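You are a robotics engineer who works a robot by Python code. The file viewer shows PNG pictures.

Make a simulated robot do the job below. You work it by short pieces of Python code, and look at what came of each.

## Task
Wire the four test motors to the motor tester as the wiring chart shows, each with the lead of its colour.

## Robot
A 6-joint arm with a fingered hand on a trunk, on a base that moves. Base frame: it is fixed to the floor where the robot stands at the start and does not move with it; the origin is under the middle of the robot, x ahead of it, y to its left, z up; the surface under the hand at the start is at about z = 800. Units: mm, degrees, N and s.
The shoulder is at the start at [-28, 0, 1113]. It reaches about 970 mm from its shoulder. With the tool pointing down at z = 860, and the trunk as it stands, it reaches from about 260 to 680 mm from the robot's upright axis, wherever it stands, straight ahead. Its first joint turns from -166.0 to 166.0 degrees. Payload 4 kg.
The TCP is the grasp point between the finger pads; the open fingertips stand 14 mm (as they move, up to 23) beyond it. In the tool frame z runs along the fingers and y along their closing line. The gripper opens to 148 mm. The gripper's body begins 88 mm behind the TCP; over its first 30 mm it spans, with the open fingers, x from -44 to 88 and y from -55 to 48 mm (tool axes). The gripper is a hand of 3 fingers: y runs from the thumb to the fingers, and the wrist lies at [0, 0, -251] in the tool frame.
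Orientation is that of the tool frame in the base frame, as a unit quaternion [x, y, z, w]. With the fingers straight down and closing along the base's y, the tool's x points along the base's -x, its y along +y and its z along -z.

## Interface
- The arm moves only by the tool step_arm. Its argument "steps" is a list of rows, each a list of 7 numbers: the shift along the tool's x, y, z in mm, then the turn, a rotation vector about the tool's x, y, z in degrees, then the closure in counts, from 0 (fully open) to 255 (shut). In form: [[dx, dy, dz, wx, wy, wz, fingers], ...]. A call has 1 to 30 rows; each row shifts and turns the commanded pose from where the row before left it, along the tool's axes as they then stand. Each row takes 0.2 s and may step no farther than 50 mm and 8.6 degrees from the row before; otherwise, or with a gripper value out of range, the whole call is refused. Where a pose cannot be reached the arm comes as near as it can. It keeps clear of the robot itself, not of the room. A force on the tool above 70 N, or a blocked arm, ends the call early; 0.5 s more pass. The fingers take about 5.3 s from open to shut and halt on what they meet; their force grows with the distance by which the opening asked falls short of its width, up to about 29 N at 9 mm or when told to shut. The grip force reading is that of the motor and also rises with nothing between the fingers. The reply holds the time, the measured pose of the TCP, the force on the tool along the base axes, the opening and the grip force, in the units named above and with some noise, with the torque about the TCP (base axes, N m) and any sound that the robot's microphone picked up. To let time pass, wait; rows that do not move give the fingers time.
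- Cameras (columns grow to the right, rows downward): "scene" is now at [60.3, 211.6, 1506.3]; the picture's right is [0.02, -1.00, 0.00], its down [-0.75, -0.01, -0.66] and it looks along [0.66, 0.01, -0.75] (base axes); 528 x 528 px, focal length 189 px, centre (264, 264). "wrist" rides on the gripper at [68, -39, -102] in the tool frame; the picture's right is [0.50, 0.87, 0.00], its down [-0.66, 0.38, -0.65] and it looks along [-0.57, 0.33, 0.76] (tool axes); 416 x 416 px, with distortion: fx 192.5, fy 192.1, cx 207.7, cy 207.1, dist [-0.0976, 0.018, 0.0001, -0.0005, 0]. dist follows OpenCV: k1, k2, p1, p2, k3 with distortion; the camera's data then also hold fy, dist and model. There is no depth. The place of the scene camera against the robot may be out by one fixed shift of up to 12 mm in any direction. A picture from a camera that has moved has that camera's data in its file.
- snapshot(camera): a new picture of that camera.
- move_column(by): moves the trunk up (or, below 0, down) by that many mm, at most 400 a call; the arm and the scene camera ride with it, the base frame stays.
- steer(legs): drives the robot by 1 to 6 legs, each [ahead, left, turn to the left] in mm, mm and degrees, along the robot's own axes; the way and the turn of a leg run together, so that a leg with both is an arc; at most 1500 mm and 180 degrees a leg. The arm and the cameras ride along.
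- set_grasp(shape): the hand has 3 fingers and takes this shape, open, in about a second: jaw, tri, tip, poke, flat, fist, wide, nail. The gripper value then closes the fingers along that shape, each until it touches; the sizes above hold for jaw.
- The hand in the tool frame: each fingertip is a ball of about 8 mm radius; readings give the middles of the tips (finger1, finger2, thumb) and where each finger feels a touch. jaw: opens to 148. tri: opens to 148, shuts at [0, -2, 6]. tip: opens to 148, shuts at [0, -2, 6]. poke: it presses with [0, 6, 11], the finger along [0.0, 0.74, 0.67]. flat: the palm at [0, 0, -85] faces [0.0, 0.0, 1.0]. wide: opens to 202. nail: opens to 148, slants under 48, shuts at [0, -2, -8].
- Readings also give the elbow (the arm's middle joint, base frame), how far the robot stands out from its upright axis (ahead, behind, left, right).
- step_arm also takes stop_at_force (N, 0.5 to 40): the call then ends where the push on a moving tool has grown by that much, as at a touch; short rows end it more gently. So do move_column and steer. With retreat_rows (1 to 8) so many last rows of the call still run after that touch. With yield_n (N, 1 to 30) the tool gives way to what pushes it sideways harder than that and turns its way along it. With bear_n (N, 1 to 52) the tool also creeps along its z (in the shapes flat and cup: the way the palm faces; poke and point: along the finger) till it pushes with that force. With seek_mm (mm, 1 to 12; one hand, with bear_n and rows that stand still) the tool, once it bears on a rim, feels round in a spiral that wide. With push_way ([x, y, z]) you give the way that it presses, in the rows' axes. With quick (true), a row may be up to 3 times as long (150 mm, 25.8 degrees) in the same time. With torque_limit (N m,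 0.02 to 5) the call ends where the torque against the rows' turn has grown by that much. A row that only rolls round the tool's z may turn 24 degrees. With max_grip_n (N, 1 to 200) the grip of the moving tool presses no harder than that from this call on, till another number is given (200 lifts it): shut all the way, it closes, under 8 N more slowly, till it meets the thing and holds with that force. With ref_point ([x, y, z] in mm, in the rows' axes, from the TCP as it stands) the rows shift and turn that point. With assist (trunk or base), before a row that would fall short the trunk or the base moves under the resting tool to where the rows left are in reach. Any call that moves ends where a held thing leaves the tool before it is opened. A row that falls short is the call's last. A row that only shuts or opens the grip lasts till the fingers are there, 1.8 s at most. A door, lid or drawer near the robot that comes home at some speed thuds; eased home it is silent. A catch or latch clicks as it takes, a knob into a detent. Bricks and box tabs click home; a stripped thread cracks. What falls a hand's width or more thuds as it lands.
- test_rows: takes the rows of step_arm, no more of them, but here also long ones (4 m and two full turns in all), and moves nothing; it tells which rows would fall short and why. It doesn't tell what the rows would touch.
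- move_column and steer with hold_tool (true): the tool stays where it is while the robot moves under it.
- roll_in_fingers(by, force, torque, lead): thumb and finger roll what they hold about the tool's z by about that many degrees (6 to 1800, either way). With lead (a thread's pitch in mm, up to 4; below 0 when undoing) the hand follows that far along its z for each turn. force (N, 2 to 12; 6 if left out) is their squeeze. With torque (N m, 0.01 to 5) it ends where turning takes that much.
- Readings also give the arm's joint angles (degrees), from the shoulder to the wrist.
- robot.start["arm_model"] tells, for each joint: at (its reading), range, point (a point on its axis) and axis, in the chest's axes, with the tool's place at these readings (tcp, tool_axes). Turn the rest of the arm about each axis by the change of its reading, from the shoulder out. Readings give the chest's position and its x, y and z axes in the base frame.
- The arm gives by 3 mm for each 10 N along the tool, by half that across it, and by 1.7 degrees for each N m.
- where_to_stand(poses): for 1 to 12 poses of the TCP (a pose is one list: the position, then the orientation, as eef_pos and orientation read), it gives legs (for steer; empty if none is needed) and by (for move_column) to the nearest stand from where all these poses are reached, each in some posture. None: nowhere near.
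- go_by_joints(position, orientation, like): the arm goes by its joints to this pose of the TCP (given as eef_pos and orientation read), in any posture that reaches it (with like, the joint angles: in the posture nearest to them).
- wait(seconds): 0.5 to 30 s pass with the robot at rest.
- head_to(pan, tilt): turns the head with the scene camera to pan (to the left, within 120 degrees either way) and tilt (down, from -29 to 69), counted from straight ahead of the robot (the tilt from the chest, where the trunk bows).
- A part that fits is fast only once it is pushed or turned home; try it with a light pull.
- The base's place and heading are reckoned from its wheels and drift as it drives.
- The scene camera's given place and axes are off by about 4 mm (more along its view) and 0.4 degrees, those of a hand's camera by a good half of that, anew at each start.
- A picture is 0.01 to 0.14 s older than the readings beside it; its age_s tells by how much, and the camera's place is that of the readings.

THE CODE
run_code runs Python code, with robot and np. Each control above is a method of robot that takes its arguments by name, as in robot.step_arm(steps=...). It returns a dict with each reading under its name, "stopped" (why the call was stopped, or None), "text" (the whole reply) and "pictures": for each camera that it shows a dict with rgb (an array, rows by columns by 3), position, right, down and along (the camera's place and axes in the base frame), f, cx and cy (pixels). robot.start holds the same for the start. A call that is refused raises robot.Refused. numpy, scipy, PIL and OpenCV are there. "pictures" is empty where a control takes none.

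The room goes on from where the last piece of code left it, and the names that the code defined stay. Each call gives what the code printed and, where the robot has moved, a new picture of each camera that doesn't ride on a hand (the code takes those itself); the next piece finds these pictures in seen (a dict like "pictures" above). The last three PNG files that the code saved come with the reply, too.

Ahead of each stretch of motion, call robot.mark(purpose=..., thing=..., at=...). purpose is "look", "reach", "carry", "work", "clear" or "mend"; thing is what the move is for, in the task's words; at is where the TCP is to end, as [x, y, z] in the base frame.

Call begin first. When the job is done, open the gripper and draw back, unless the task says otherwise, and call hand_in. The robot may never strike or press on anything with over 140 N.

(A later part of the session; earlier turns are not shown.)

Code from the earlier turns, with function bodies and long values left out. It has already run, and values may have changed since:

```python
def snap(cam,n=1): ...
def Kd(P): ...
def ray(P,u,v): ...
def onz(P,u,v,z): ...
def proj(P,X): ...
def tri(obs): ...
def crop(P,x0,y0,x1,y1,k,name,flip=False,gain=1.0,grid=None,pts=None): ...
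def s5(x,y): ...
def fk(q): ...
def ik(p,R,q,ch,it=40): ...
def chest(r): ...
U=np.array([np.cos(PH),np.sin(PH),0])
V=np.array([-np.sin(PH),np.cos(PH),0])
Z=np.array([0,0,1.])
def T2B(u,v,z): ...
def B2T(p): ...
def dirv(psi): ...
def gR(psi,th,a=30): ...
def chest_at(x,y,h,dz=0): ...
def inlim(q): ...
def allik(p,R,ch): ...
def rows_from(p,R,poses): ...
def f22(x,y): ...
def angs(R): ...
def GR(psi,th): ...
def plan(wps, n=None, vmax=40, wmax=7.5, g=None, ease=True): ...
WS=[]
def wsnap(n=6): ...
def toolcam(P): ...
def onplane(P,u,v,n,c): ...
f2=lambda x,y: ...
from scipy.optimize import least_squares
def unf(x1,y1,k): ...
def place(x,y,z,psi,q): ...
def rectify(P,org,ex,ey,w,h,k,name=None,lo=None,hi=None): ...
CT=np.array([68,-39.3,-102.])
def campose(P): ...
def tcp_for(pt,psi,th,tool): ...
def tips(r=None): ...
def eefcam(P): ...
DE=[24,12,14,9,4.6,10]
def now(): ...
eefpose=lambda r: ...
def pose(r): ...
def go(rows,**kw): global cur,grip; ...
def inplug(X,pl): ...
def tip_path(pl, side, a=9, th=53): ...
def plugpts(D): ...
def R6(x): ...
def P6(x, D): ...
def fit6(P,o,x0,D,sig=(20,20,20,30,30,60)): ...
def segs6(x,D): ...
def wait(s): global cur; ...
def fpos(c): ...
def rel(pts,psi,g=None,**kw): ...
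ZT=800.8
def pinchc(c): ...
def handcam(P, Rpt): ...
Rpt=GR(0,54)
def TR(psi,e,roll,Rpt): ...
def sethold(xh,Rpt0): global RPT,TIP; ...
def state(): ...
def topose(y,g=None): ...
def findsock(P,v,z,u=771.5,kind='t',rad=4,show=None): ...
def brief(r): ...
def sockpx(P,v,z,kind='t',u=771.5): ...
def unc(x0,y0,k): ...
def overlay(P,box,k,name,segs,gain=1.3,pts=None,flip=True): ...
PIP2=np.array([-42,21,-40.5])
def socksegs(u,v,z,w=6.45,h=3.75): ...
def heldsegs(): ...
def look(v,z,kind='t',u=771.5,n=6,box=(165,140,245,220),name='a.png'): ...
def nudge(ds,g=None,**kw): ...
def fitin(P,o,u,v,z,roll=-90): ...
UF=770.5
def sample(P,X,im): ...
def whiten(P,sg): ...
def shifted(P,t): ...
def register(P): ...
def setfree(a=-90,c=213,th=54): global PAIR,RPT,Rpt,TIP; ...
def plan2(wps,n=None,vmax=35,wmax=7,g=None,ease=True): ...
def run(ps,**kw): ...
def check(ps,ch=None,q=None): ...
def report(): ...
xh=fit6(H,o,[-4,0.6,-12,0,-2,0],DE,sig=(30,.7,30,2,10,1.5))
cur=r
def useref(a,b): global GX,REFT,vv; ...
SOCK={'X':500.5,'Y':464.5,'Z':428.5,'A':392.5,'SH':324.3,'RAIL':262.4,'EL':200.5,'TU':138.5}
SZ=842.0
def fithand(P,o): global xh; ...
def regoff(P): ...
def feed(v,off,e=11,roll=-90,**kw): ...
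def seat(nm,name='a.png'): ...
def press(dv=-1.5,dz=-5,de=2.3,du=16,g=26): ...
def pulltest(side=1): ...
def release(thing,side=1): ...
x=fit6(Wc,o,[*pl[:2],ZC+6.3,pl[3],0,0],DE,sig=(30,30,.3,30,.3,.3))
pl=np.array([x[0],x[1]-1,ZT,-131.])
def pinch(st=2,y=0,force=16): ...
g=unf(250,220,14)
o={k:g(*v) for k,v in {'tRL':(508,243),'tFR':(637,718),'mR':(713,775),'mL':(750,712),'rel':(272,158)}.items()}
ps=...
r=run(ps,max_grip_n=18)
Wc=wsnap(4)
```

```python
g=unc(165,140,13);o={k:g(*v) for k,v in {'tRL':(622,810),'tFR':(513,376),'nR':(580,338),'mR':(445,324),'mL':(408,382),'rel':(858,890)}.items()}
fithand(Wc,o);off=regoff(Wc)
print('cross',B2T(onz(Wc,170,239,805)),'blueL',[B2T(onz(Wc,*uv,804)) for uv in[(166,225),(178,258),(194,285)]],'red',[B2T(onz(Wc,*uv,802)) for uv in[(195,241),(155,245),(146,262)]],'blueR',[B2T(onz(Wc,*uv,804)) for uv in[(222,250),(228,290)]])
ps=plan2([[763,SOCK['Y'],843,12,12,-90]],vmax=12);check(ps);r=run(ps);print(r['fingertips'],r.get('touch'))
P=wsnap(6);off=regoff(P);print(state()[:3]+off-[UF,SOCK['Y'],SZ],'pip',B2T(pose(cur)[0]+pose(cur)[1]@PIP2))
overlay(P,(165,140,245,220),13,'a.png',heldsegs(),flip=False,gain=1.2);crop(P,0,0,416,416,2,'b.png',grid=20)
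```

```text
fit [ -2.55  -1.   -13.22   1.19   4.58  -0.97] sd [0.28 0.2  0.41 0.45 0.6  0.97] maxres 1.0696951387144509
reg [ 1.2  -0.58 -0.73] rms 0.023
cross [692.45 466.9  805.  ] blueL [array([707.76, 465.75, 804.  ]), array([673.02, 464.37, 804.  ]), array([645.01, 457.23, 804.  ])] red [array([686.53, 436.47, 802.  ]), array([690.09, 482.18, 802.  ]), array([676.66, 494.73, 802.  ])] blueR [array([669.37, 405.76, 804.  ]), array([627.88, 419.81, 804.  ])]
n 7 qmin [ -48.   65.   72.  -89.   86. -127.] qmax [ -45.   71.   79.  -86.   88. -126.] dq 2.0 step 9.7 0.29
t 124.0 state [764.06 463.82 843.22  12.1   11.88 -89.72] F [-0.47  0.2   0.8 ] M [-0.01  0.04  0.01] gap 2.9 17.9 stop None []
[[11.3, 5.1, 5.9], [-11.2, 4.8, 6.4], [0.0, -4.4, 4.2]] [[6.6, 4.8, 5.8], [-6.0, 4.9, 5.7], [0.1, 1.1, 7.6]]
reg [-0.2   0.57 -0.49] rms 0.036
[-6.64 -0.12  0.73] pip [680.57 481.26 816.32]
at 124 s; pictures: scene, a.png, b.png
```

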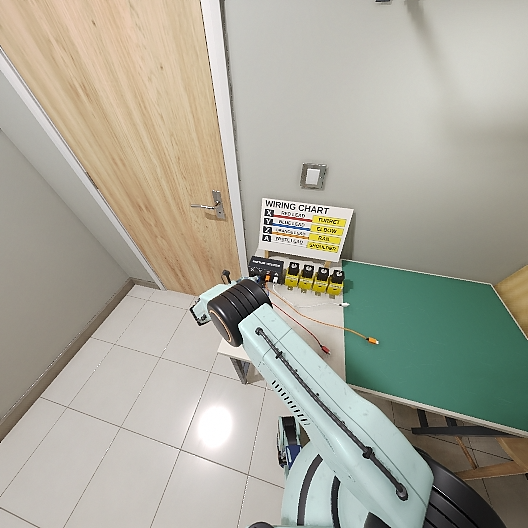

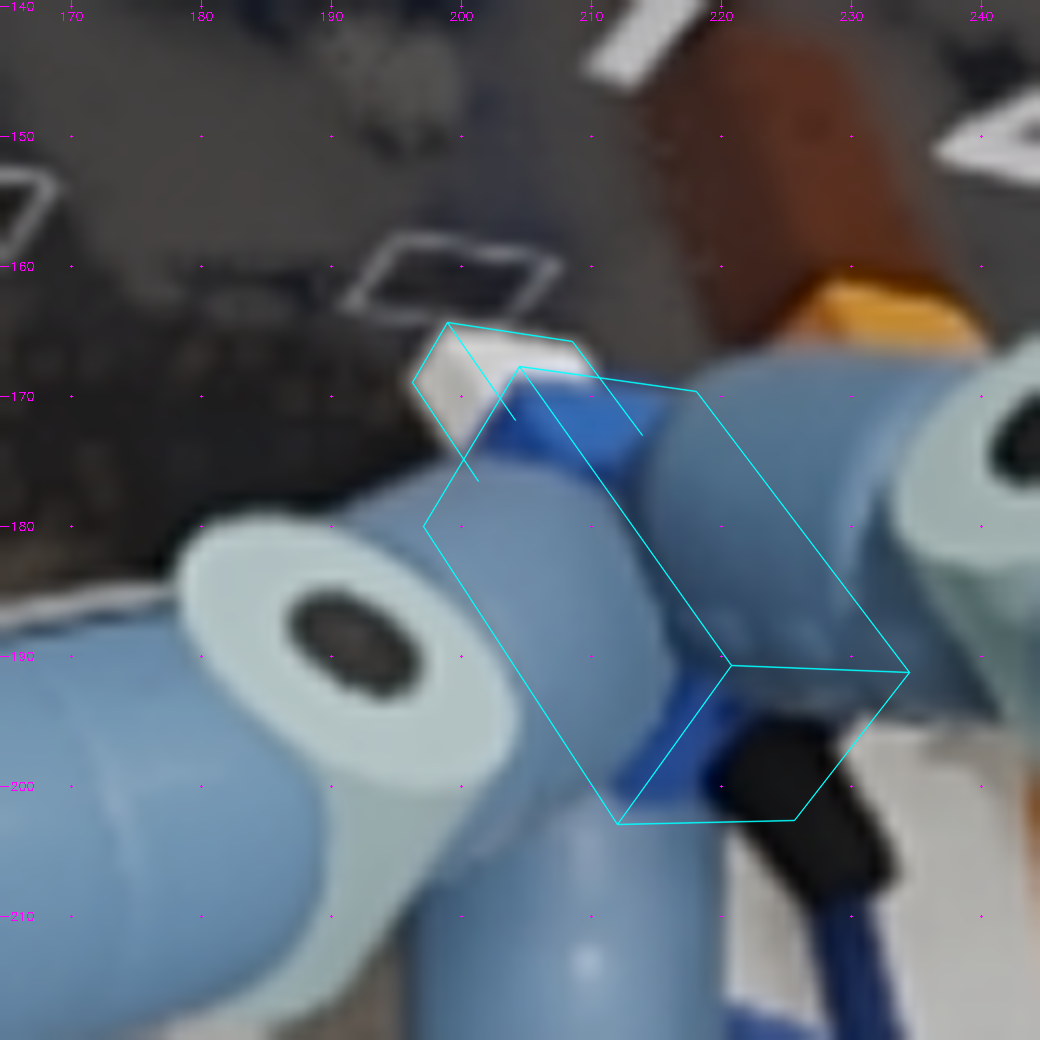

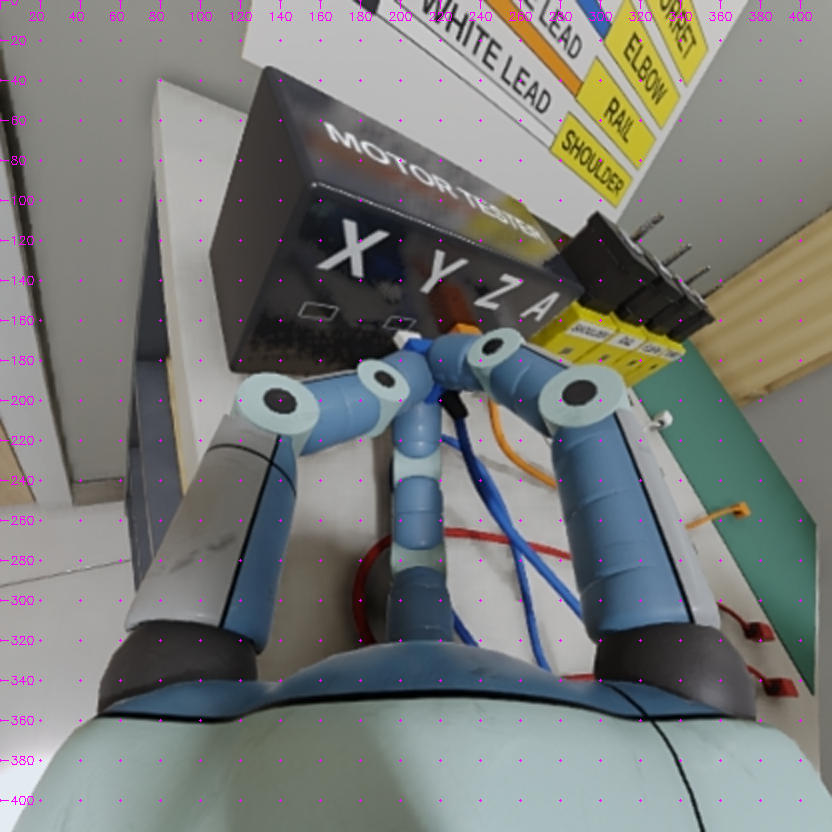

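```python
robot.mark(purpose='work',thing='blue lead plug into tester socket Y',at=(pose(cur)[0]+19*U-2*Z).tolist())
r=feed(SOCK['Y'],off,e=11);print(r['fingertips'],r.get('touch'));off=seat('Y')
```

```text
t 126.0 state [773.1  464.99 841.62  12.    11.34 -90.15] F [-2.91 -0.2  -0.7 ] M [-0.01 -0.02 -0.04] gap 2.9 17.7 stop stopped in row 6: the force on the tool changed by as much as was asked; the commanded pose now lies on the row's line, as far along as the tool got []
[[11.3, 5.1, 5.9], [-11.2, 4.8, 6.4], [-0.5, -3.4, 4.9]] [[6.8, 5.1, 6.4], [-5.8, 5.5, 5.6], [0.3, 1.2, 7.1]]
reg [ 0.11 -0.41 -0.98] rms 0.077
tip-socket [ 2.7   0.07 -1.35] pip [689.88 482.26 813.81]
at 126 s; pictures: scene, a.png
```

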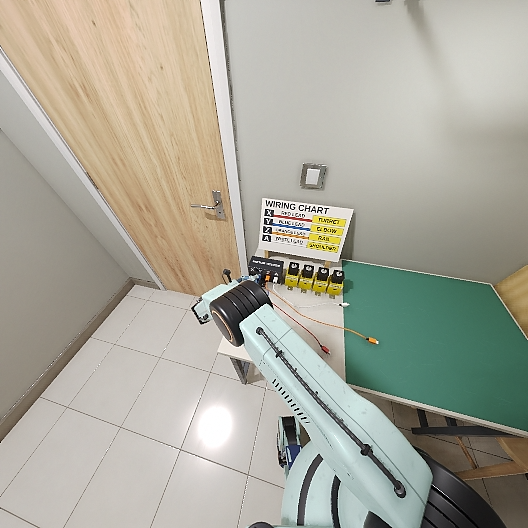

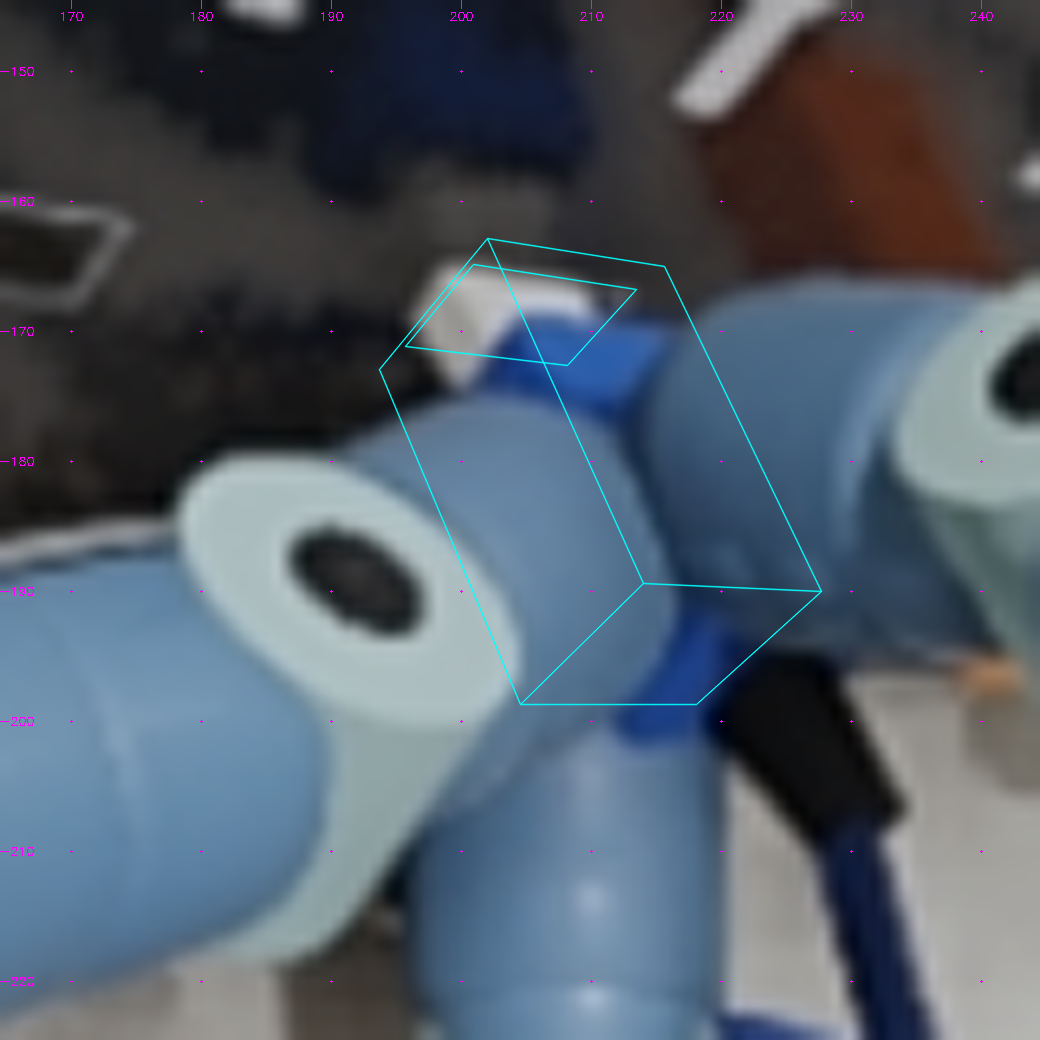

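```python
Q=register(WS[-1]);g=unc(165,145,13)
for k,v in {'mR':(445,260),'nR':(585,280),'mL':(406,322)}.items(): print(k,B2T(onplane(Q,*g(*v),U,UF-(0.9 if k=='mL' else 0)))-[UF,SOCK['Y'],SZ])
print(np.array(findsock(Q,500.5,842,u=UF)))
rectify(Q,T2B(UF,512,857),-V,-Z,64,30,16,'b.png');
```

```text
reg [ 0.11 -0.41 -0.98] rms 0.077
mR [0.   8.54 3.76]
nR [-0.   -2.2   3.85]
mL [-0.9   8.77 -0.76]
[500.   841.88   0.67]
at 126 s; pictures: b.png
```

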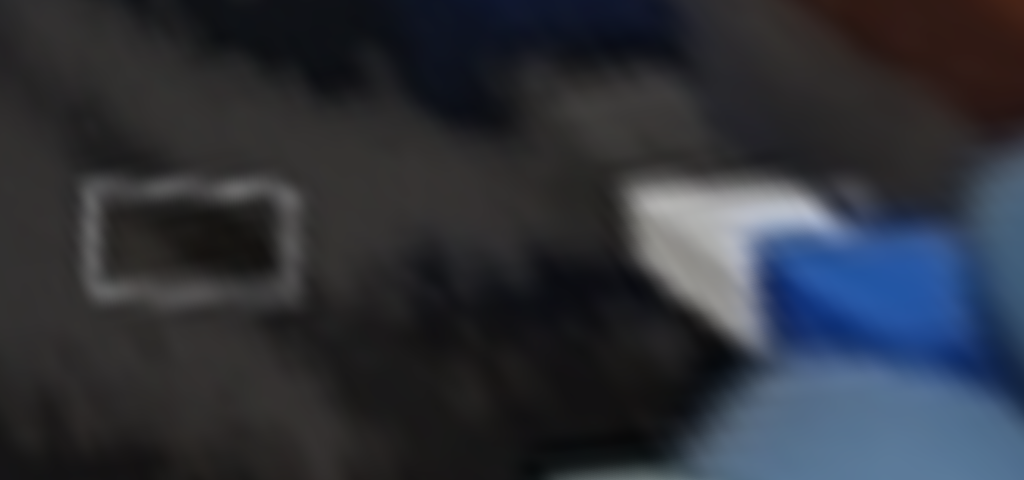

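```python
def refit_tip(P,o,tipT,off):
    # refit the held plug with its tip at a measured place (table frame, registered)
    global xh
    p,R=pose(cur);th=Rpt@R.T@(T2B(*(np.array(tipT)-off))-p);H=handcam(P,Rpt);x0=xh.copy()
    def res(x):
        M=P6(x,DE);return np.r_[np.concatenate([proj(H,M[k])[0]-v for k,v in o.items()])/.4,(x[1]-x0[1])/.7,(x[:3]+R6(x)@[33,0,0]-th)[1]/.15,x[5]/1.5,x[3]/4]
    s=least_squares(res,x0);xh=s.x;sethold(xh,Rpt);print(xh,state(),state()[:3]+off-tipT)
o={k:g(*v) for k,v in {'tRL':(625,752),'tFR':(517,313),'nR':(583,281),'mR':(447,262),'mL':(408,322),'rel':(862,828)}.items()}
refit_tip(WS[-1],o,[UF-.45,SOCK['Y']+3.3,SZ+1.5],off)
def refeed(v,off,e,roll=-90,lag=1.5):
    s=state();return run([topose([UF+d-lag-off[0],s[1]+(v-off[1]-s[1])*f,s[2]+(SZ+z-off[2]-s[2])*f,s[3]+(12-s[3])*f,s[4]+(e-s[4])*f,s[5]+(roll-s[5])*f]) for d,z,f in[(-1.5,0,.2),(-1.8,0,.9),(-1,0,1),(1,0,1),(3,-.2,1),(4.5,-.5,1),(6,-.8,1)]],stop_at_force=8)
e_=state()[4]+1.0
r=refeed(SOCK['Y'],off,e_);print(r['fingertips'],r.get('touch'));off=seat('Y')
```

```text
[-5.1  -3.31 -9.63  1.82  6.03 -1.2 ] [770.64 467.49 844.08  10.53  11.99 -90.74] [ 0.7  -0.73 -0.4 ]
t 127.7 state [772.14 465.22 842.71  11.66  12.61 -90.08] F [-5.11  0.47  1.2 ] M [-0.02 -0.01 -0.05] gap 2.8 18.0 stop None []
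[[11.3, 5.1, 5.9], [-11.2, 4.8, 6.4], [-0.5, -3.4, 4.9]] [[5.7, 5.3, 5.6], [-6.2, 5.3, 5.5], [0.5, 0.4, 6.3]]
reg [ 0.32 -0.06 -0.4 ] rms 0.100
tip-socket [1.96 0.65 0.31] pip [690.81 478.92 813.48]
at 128 s; pictures: scene, a.png
```

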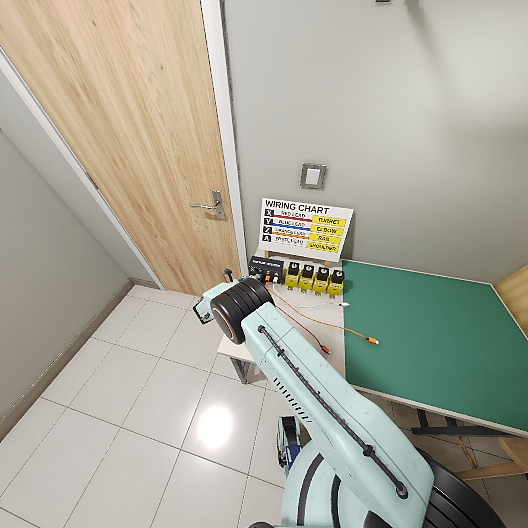

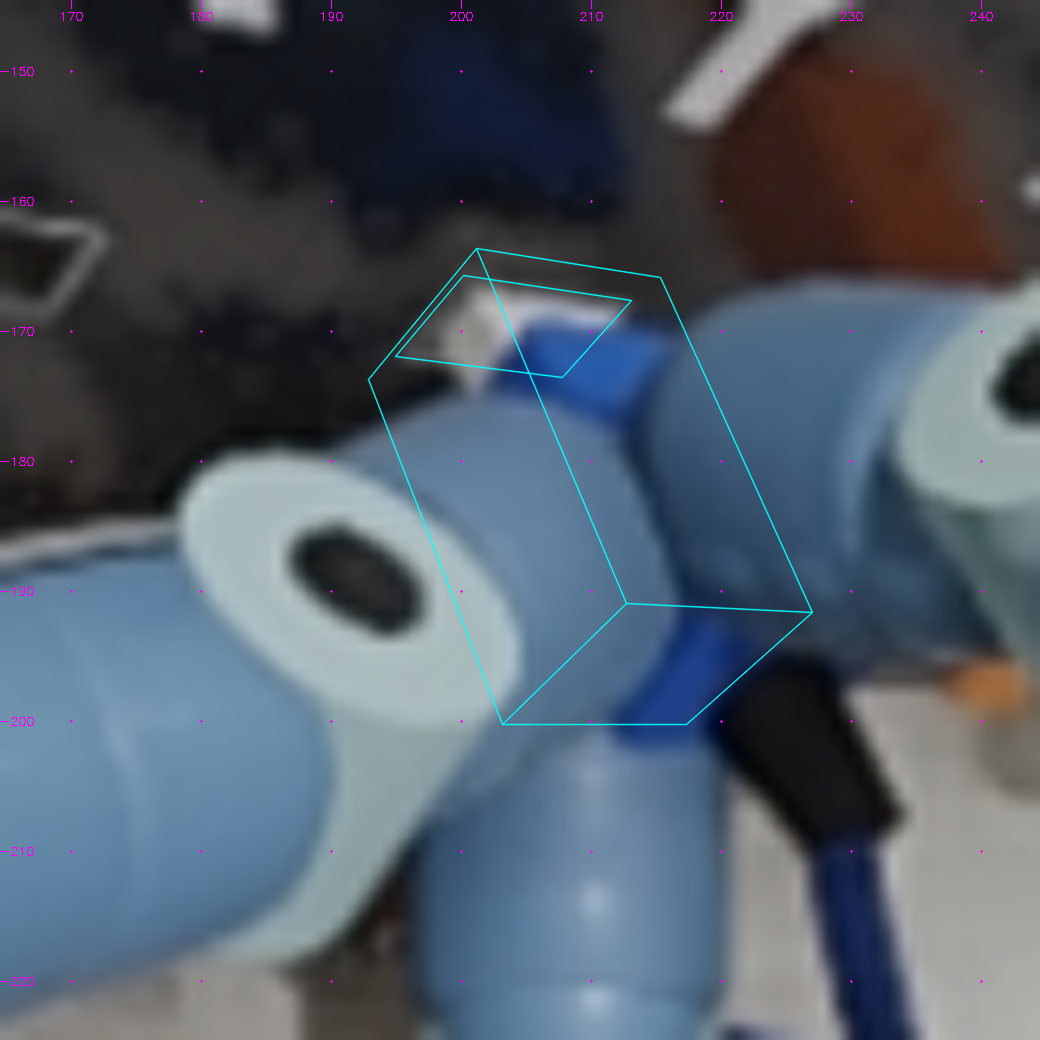

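```python
r=press(dv=-1.5,dz=-6.5,de=3.2,du=19,g=29);print(r['fingertips'],r.get('touch'));off=seat('Y')
```

```text
t 129.6 state [786.63 468.17 838.19  12.25  15.83 -89.77] F [-18.16   7.84   2.99] M [-0.06 -0.07  0.  ] gap 2.6 4.7 stop None []
[[9.6, 5.3, 4.3], [-8.6, -6.3, 3.2], [0.2, 5.1, -1.0]] [[7.9, 2.2, 9.1], None, None]
reg [ 0.08 -0.23 -1.57] rms 0.195
tip-socket [16.21  3.43 -5.38] pip [703.67 481.28 813.65]
at 130 s; pictures: scene, a.png
```

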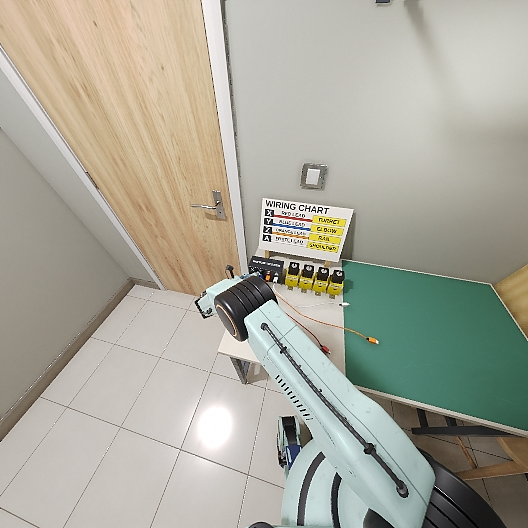

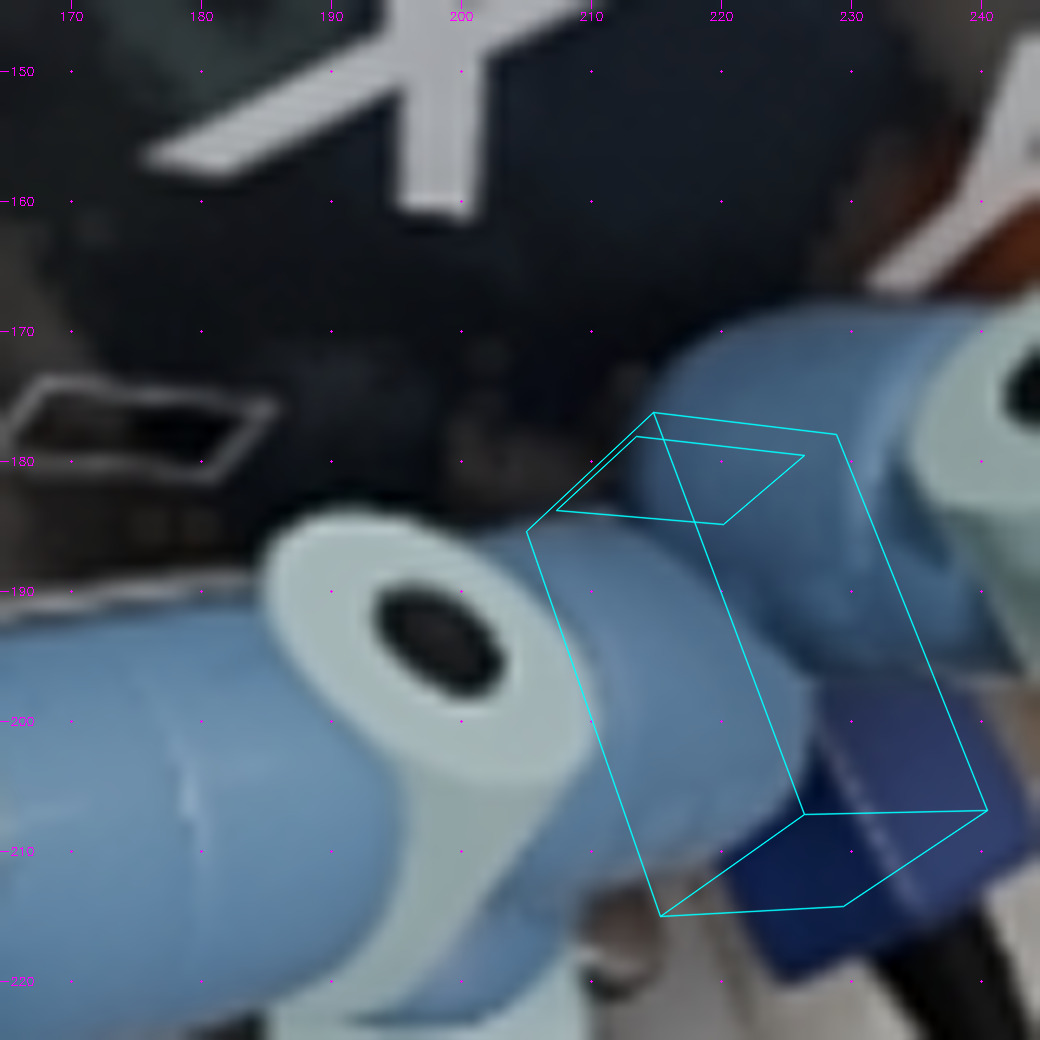

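```python
P=wsnap(10);print(cur['text'])
crop(P,195,170,275,250,13,'a.png',grid=10,gain=1.7);crop(P,0,0,416,416,2,'b.png',grid=20)
print([B2T(t)+off-[UF,SOCK['Y'],SZ] for t in tips()],B2T(pose(cur)[0]+pose(cur)[1]@cur['touch'][0])+off-[UF,SOCK['Y'],SZ])
Sb=snap('scene',8);crop(Sb,230,245,300,305,14,'c.png',grid=10)
```

```text
time_s: 129.6
eef_pos: [642.0, 626.6, 843.1]
orientation: [0.778, -0.088, 0.608, 0.132]
force: [-20.0, 2.8, 3.6]
mean force: [-19.39, 3.89, 2.99]
moment: [-0.04, -0.08, 0.0]
finger_gap: 2.6
finger_force: 4.7
shape: jaw
fingertips: [[9.6, 5.3, 4.3], [-8.6, -6.3, 3.2], [0.2, 5.1, -1.0]]
touch: [[7.9, 2.2, 9.1], -, -]
joint angles: [-42.4, 70.3, 0.0, 69.6, -89.7, 81.1, -130.7]
elbow: [347.1, 489.5, 1165.0]
joints allow a turn about the tool's z of: [300.0, -40.0]
trunk travel left (down, up): [-264.0, 53.0]
robot x, y, heading: [218.1, 156.3, 24.7]
stands out: [596.0, 287.0, 484.0, 260.0]
chest position: [162.3, 136.3, 1117.1]
chest axes: [[0.9017, 0.4084, -0.1418], [-0.4127, 0.9109, -0.001], [0.1288, 0.0594, 0.9899]]
head pan, tilt: [1.1, 48.3]
[array([-9.01,  6.52,  8.57]), array([-8.69, 17.63, -9.96]), array([-15.64,   9.58,   0.62])] [-3.89  6.87  5.55]
at 130 s; pictures: a.png, b.png, c.png
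```

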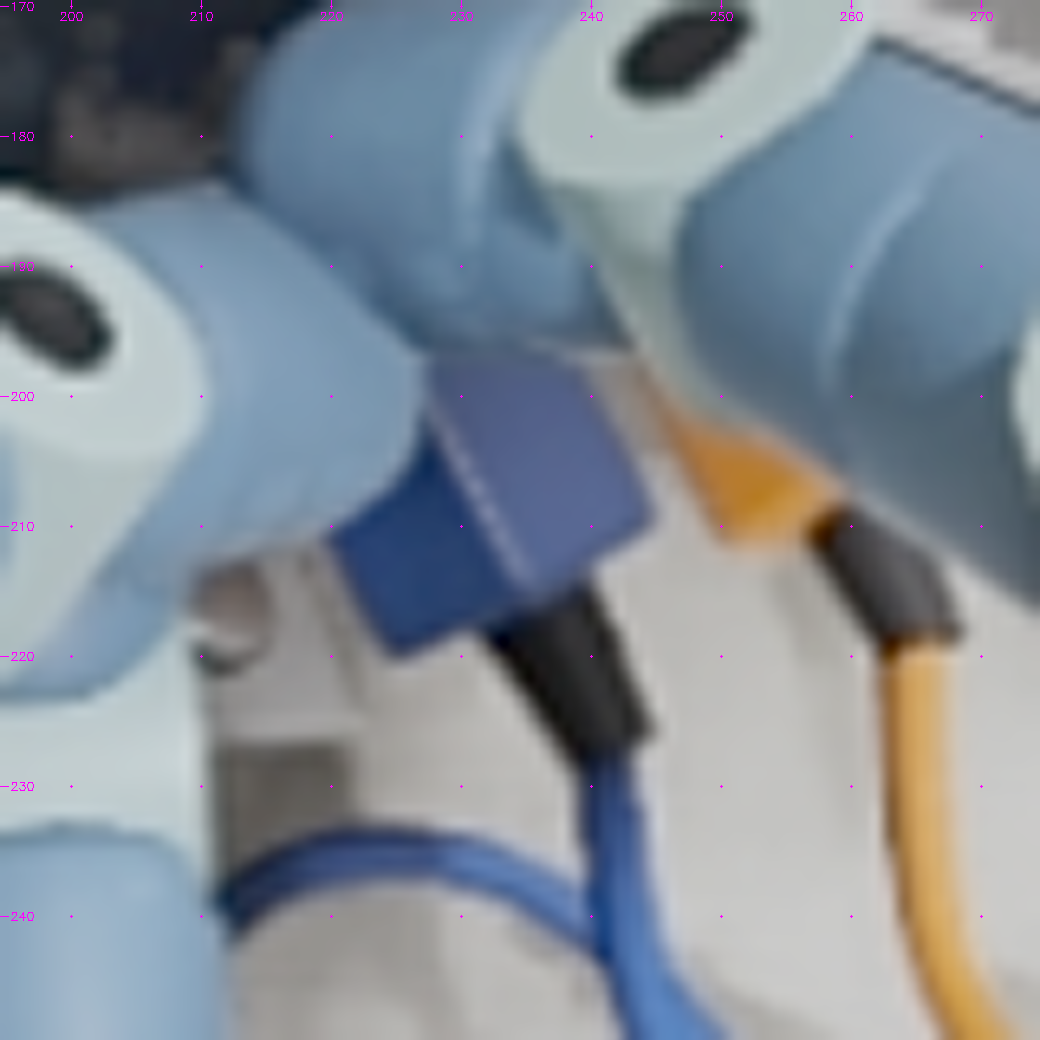

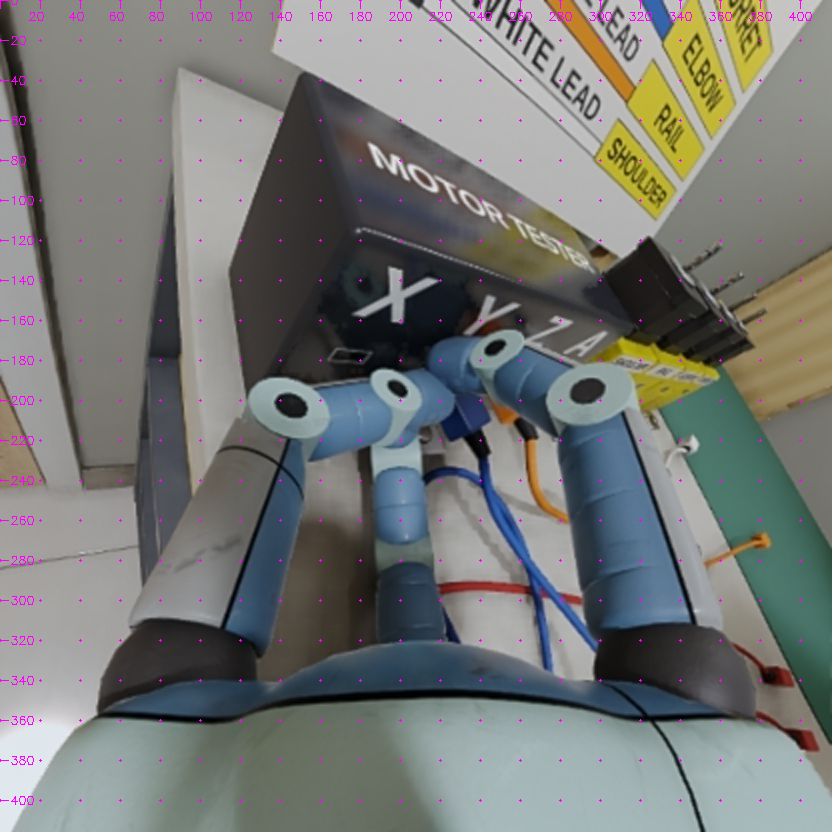

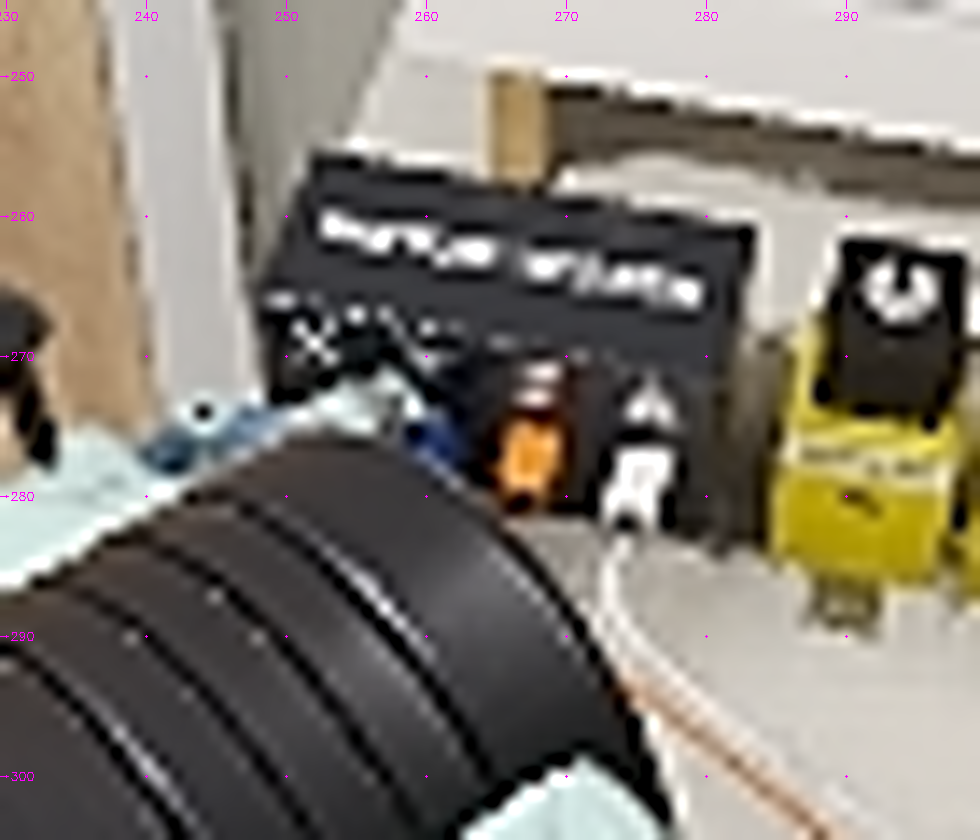

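```python
P=wsnap(6)
overlay(P,(0,0,416,416),2.5,'a.png',[],flip=False,gain=1.1)
overlay(P,(165,145,285,265),9,'b.png',[],flip=False,gain=1.2)
print(state(),cur['force'],cur['fingertips'])
```

```text
[786.63 468.17 838.19  12.25  15.83 -89.77] [-20.0, 2.8, 3.6] [[9.6, 5.3, 4.3], [-8.6, -6.3, 3.2], [0.2, 5.1, -1.0]]
at 130 s; pictures: a.png, b.png
```

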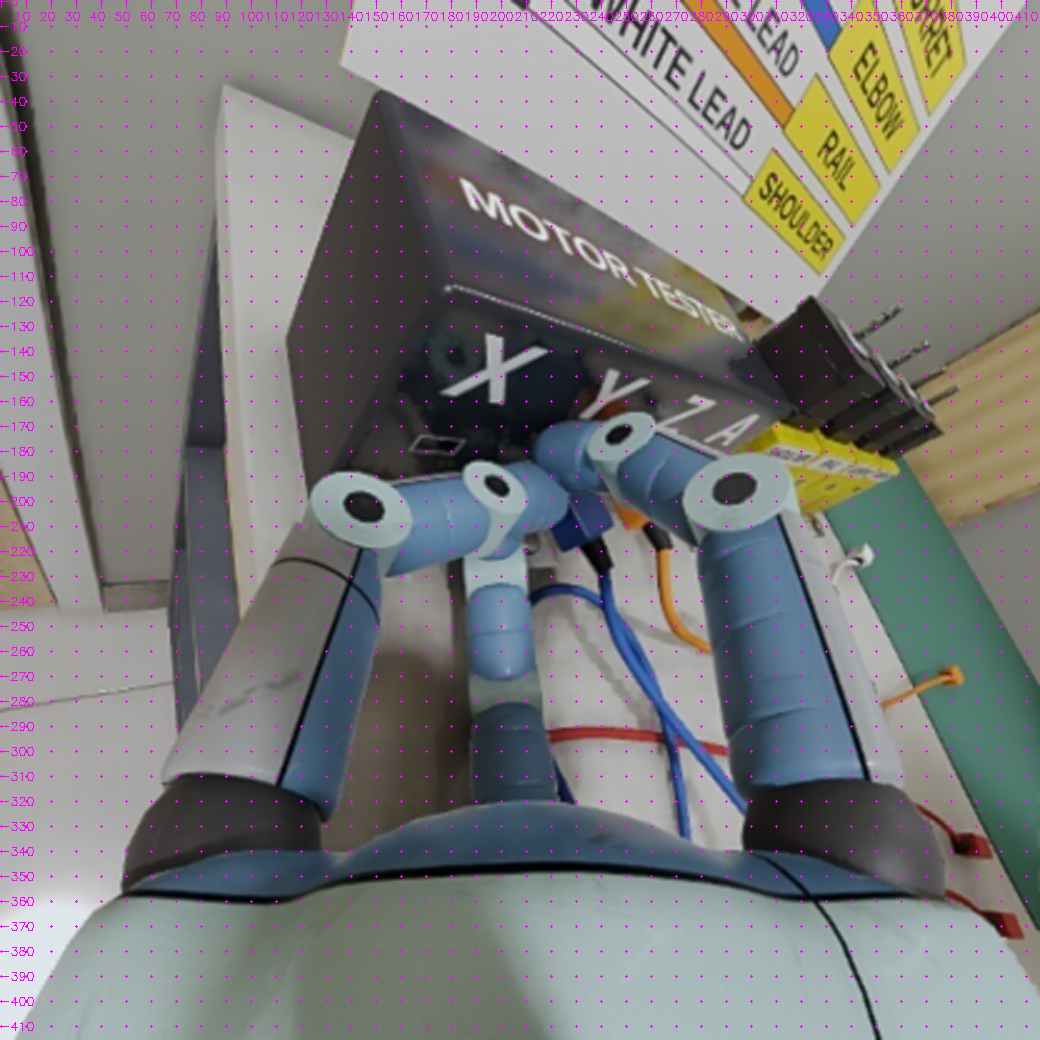

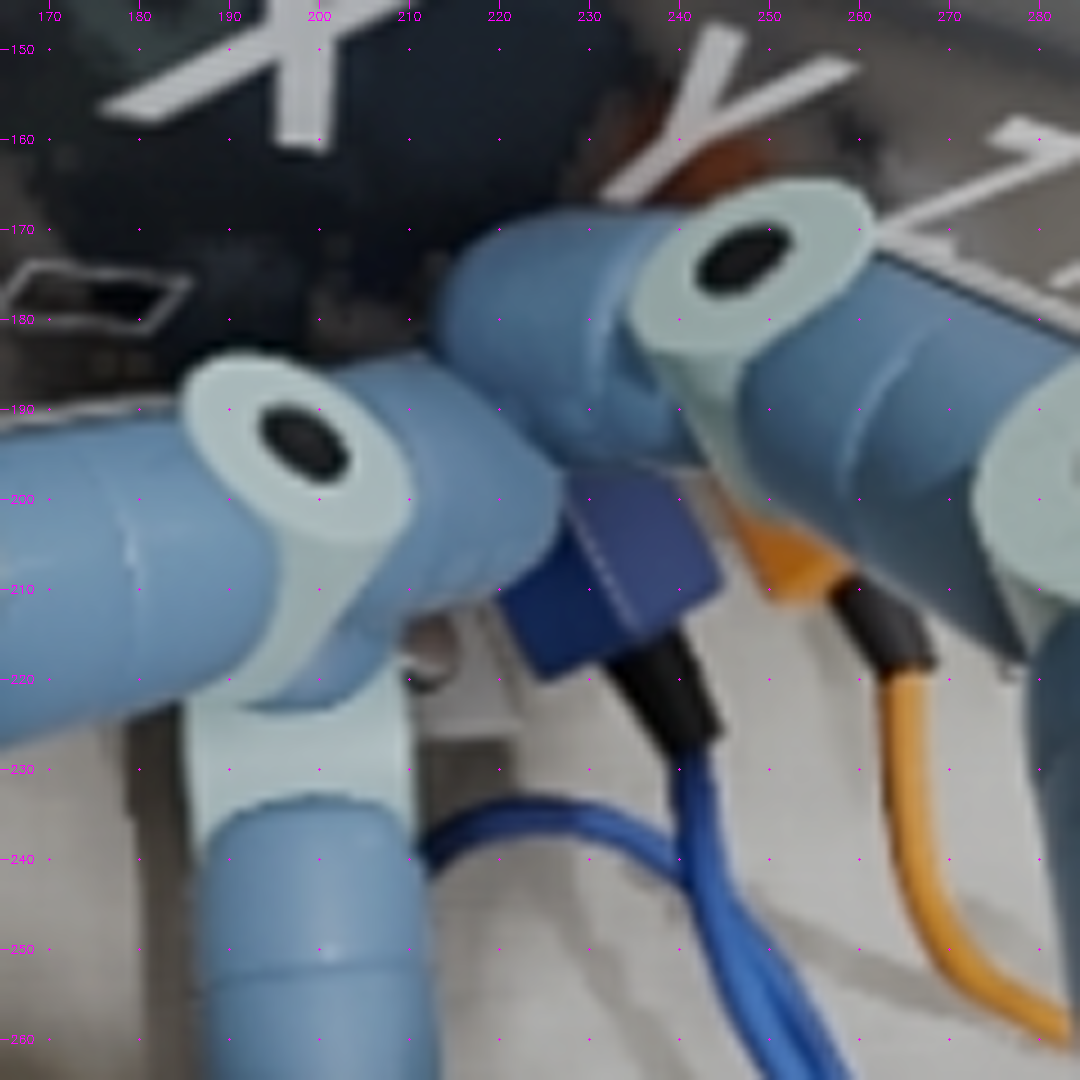

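```python
useref(448,513)
Q=register(P);off=B2T(Q['position']-P['position']);print(off)
f=unc(165,145,9)
o={'tRR':f(635,635),'bRR':f(722,588),'tRL':f(545,682),'rel':f(697,748)}
x0=np.r_[T2B(UF-30,SOCK['Y'],SZ-8),12,-20,-90]
x=fit6(Q,o,x0,DE,sig=(20,20,20,30,30,30))
print('rear',B2T(x[:3])-[UF,SOCK['Y'],SZ],'tip',B2T(x[:3]+R6(x)@[33,0,0])-[UF,SOCK['Y'],SZ])
overlay(Q,(195,170,275,250),13,'a.png',segs6(x,DE)+socksegs(UF,SOCK['Y'],SZ),flip=False,gain=1.3)
crop(Q,195,170,275,250,13,'b.png',gain=1.5)
print(B2T(tips())+off-[UF,SOCK['Y'],SZ] if False else [B2T(t)+off-[UF,SOCK['Y'],SZ] for t in tips()]);print(cur['touch'])
```

```text
reg [-0.3   0.14 -1.34] rms 0.149
[-0.3   0.14 -1.34]
fit [636.29 594.07 833.43  26.7   -1.67 -90.87] sd [1.2  2.15 1.92 1.69 1.76 2.05] maxres 0.7886018238437487
rear [-24.6  -15.71  -8.57] tip [ 7.31 -7.34 -7.61]
[array([-9.4,  6.9,  8.8]), array([-9.08, 18.01, -9.73]), array([-16.03,   9.96,   0.85])]
[[7.9, 2.2, 9.1], None, None]
at 130 s; pictures: a.png, b.png
```

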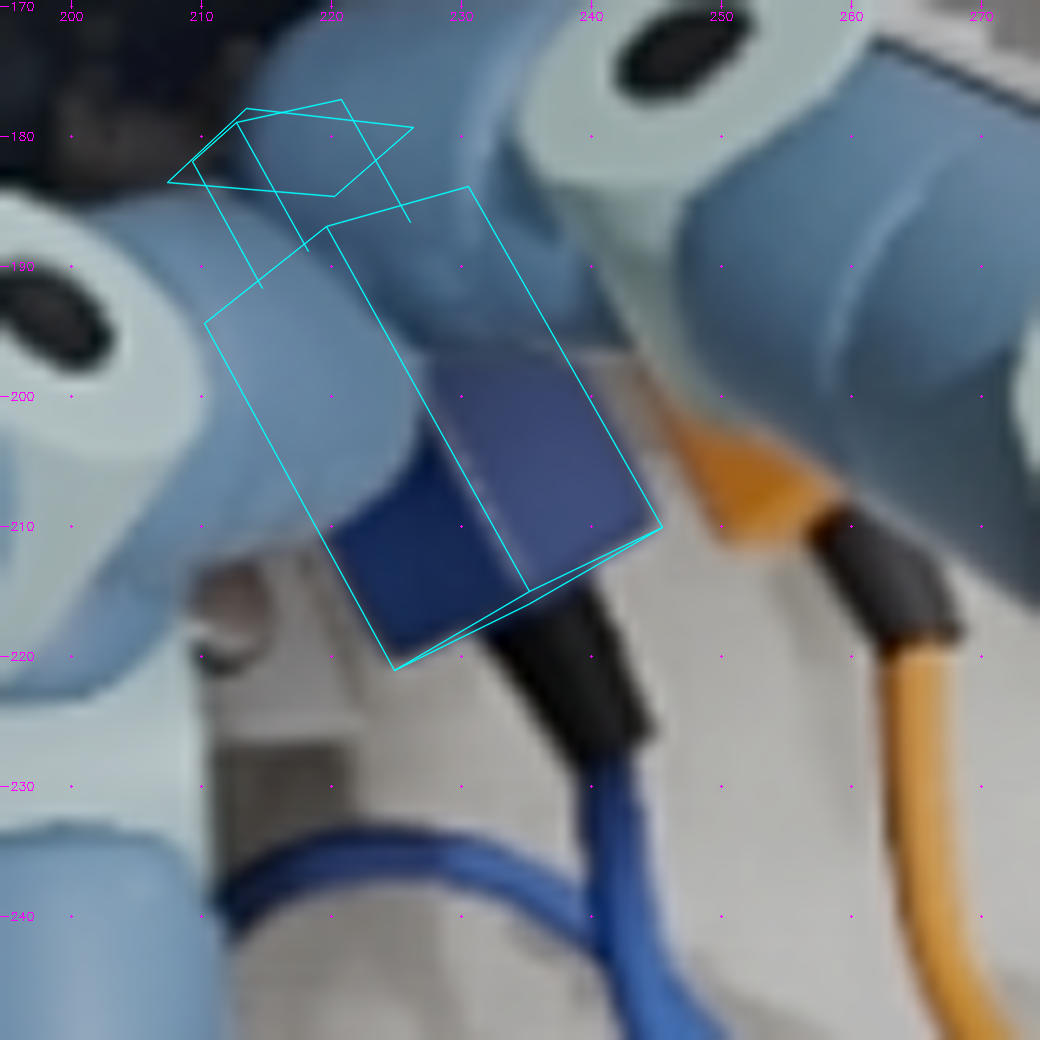

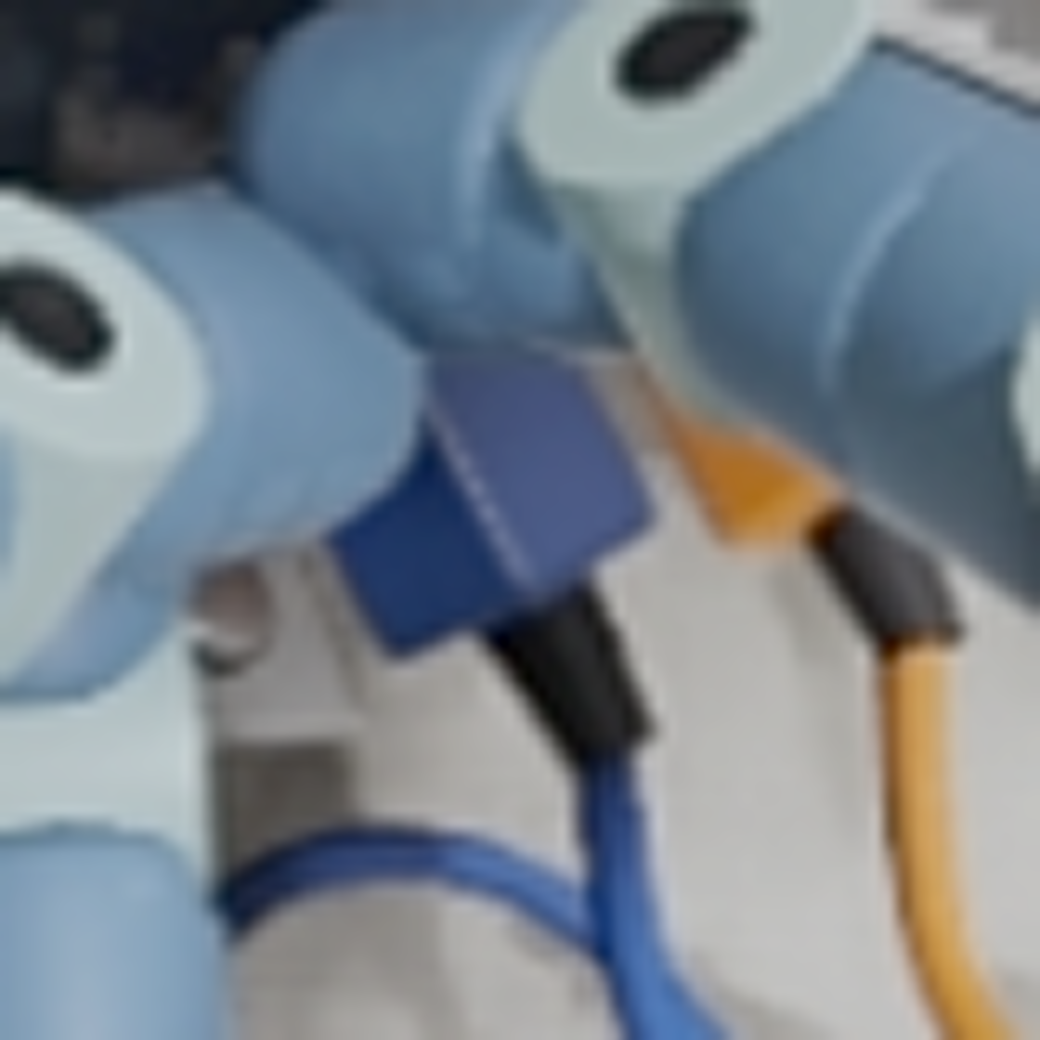

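```python
robot.mark(purpose='mend',thing='blue lead plug at tester socket Y',at=(pose(cur)[0]+T2B(-22,8,2)).tolist())
s=state()
ps=[topose(s+np.r_[d,0,0,0],g) for d,g in[((-4,0.5,0.5),255),((-9,2,1),255),((-14,5,1.5),240),((-19,7,2),225),((-22,8,2),213),((-22,8,2),213)]]
check(ps);run(ps)
P=wsnap(6);Q=register(P);off=B2T(Q['position']-P['position'])
overlay(Q,(165,145,285,265),9,'a.png',socksegs(UF,SOCK['Y'],SZ),flip=False,gain=1.3)
print([B2T(t)+off-[UF,SOCK['Y'],SZ] for t in tips()],cur['touch'])
```

```text
n 6 qmin [ -44.   70.   70.  -90.   81. -130.] qmax [ -43.   70.   72.  -88.   82. -129.] dq 1.0 step 5.9 0.00
t 131.0 state [773.13 472.37 838.04  12.08  15.93 -89.76] F [ 0.34 -0.79 -0.6 ] M [ 0.01 -0.01  0.  ] gap 23.4 0.0 stop None []
reg [ 0.07 -1.43 -0.51] rms 0.023
Traceback (most recent call last):
  File "code91", line 7, in <module>
    print([B2T(t)+off-[UF,SOCK['Y'],SZ] for t in tips()],cur['touch'])
                                                         ~~~^^^^^^^^^
KeyError: 'touch'
at 131 s; pictures: scene, a.png
```

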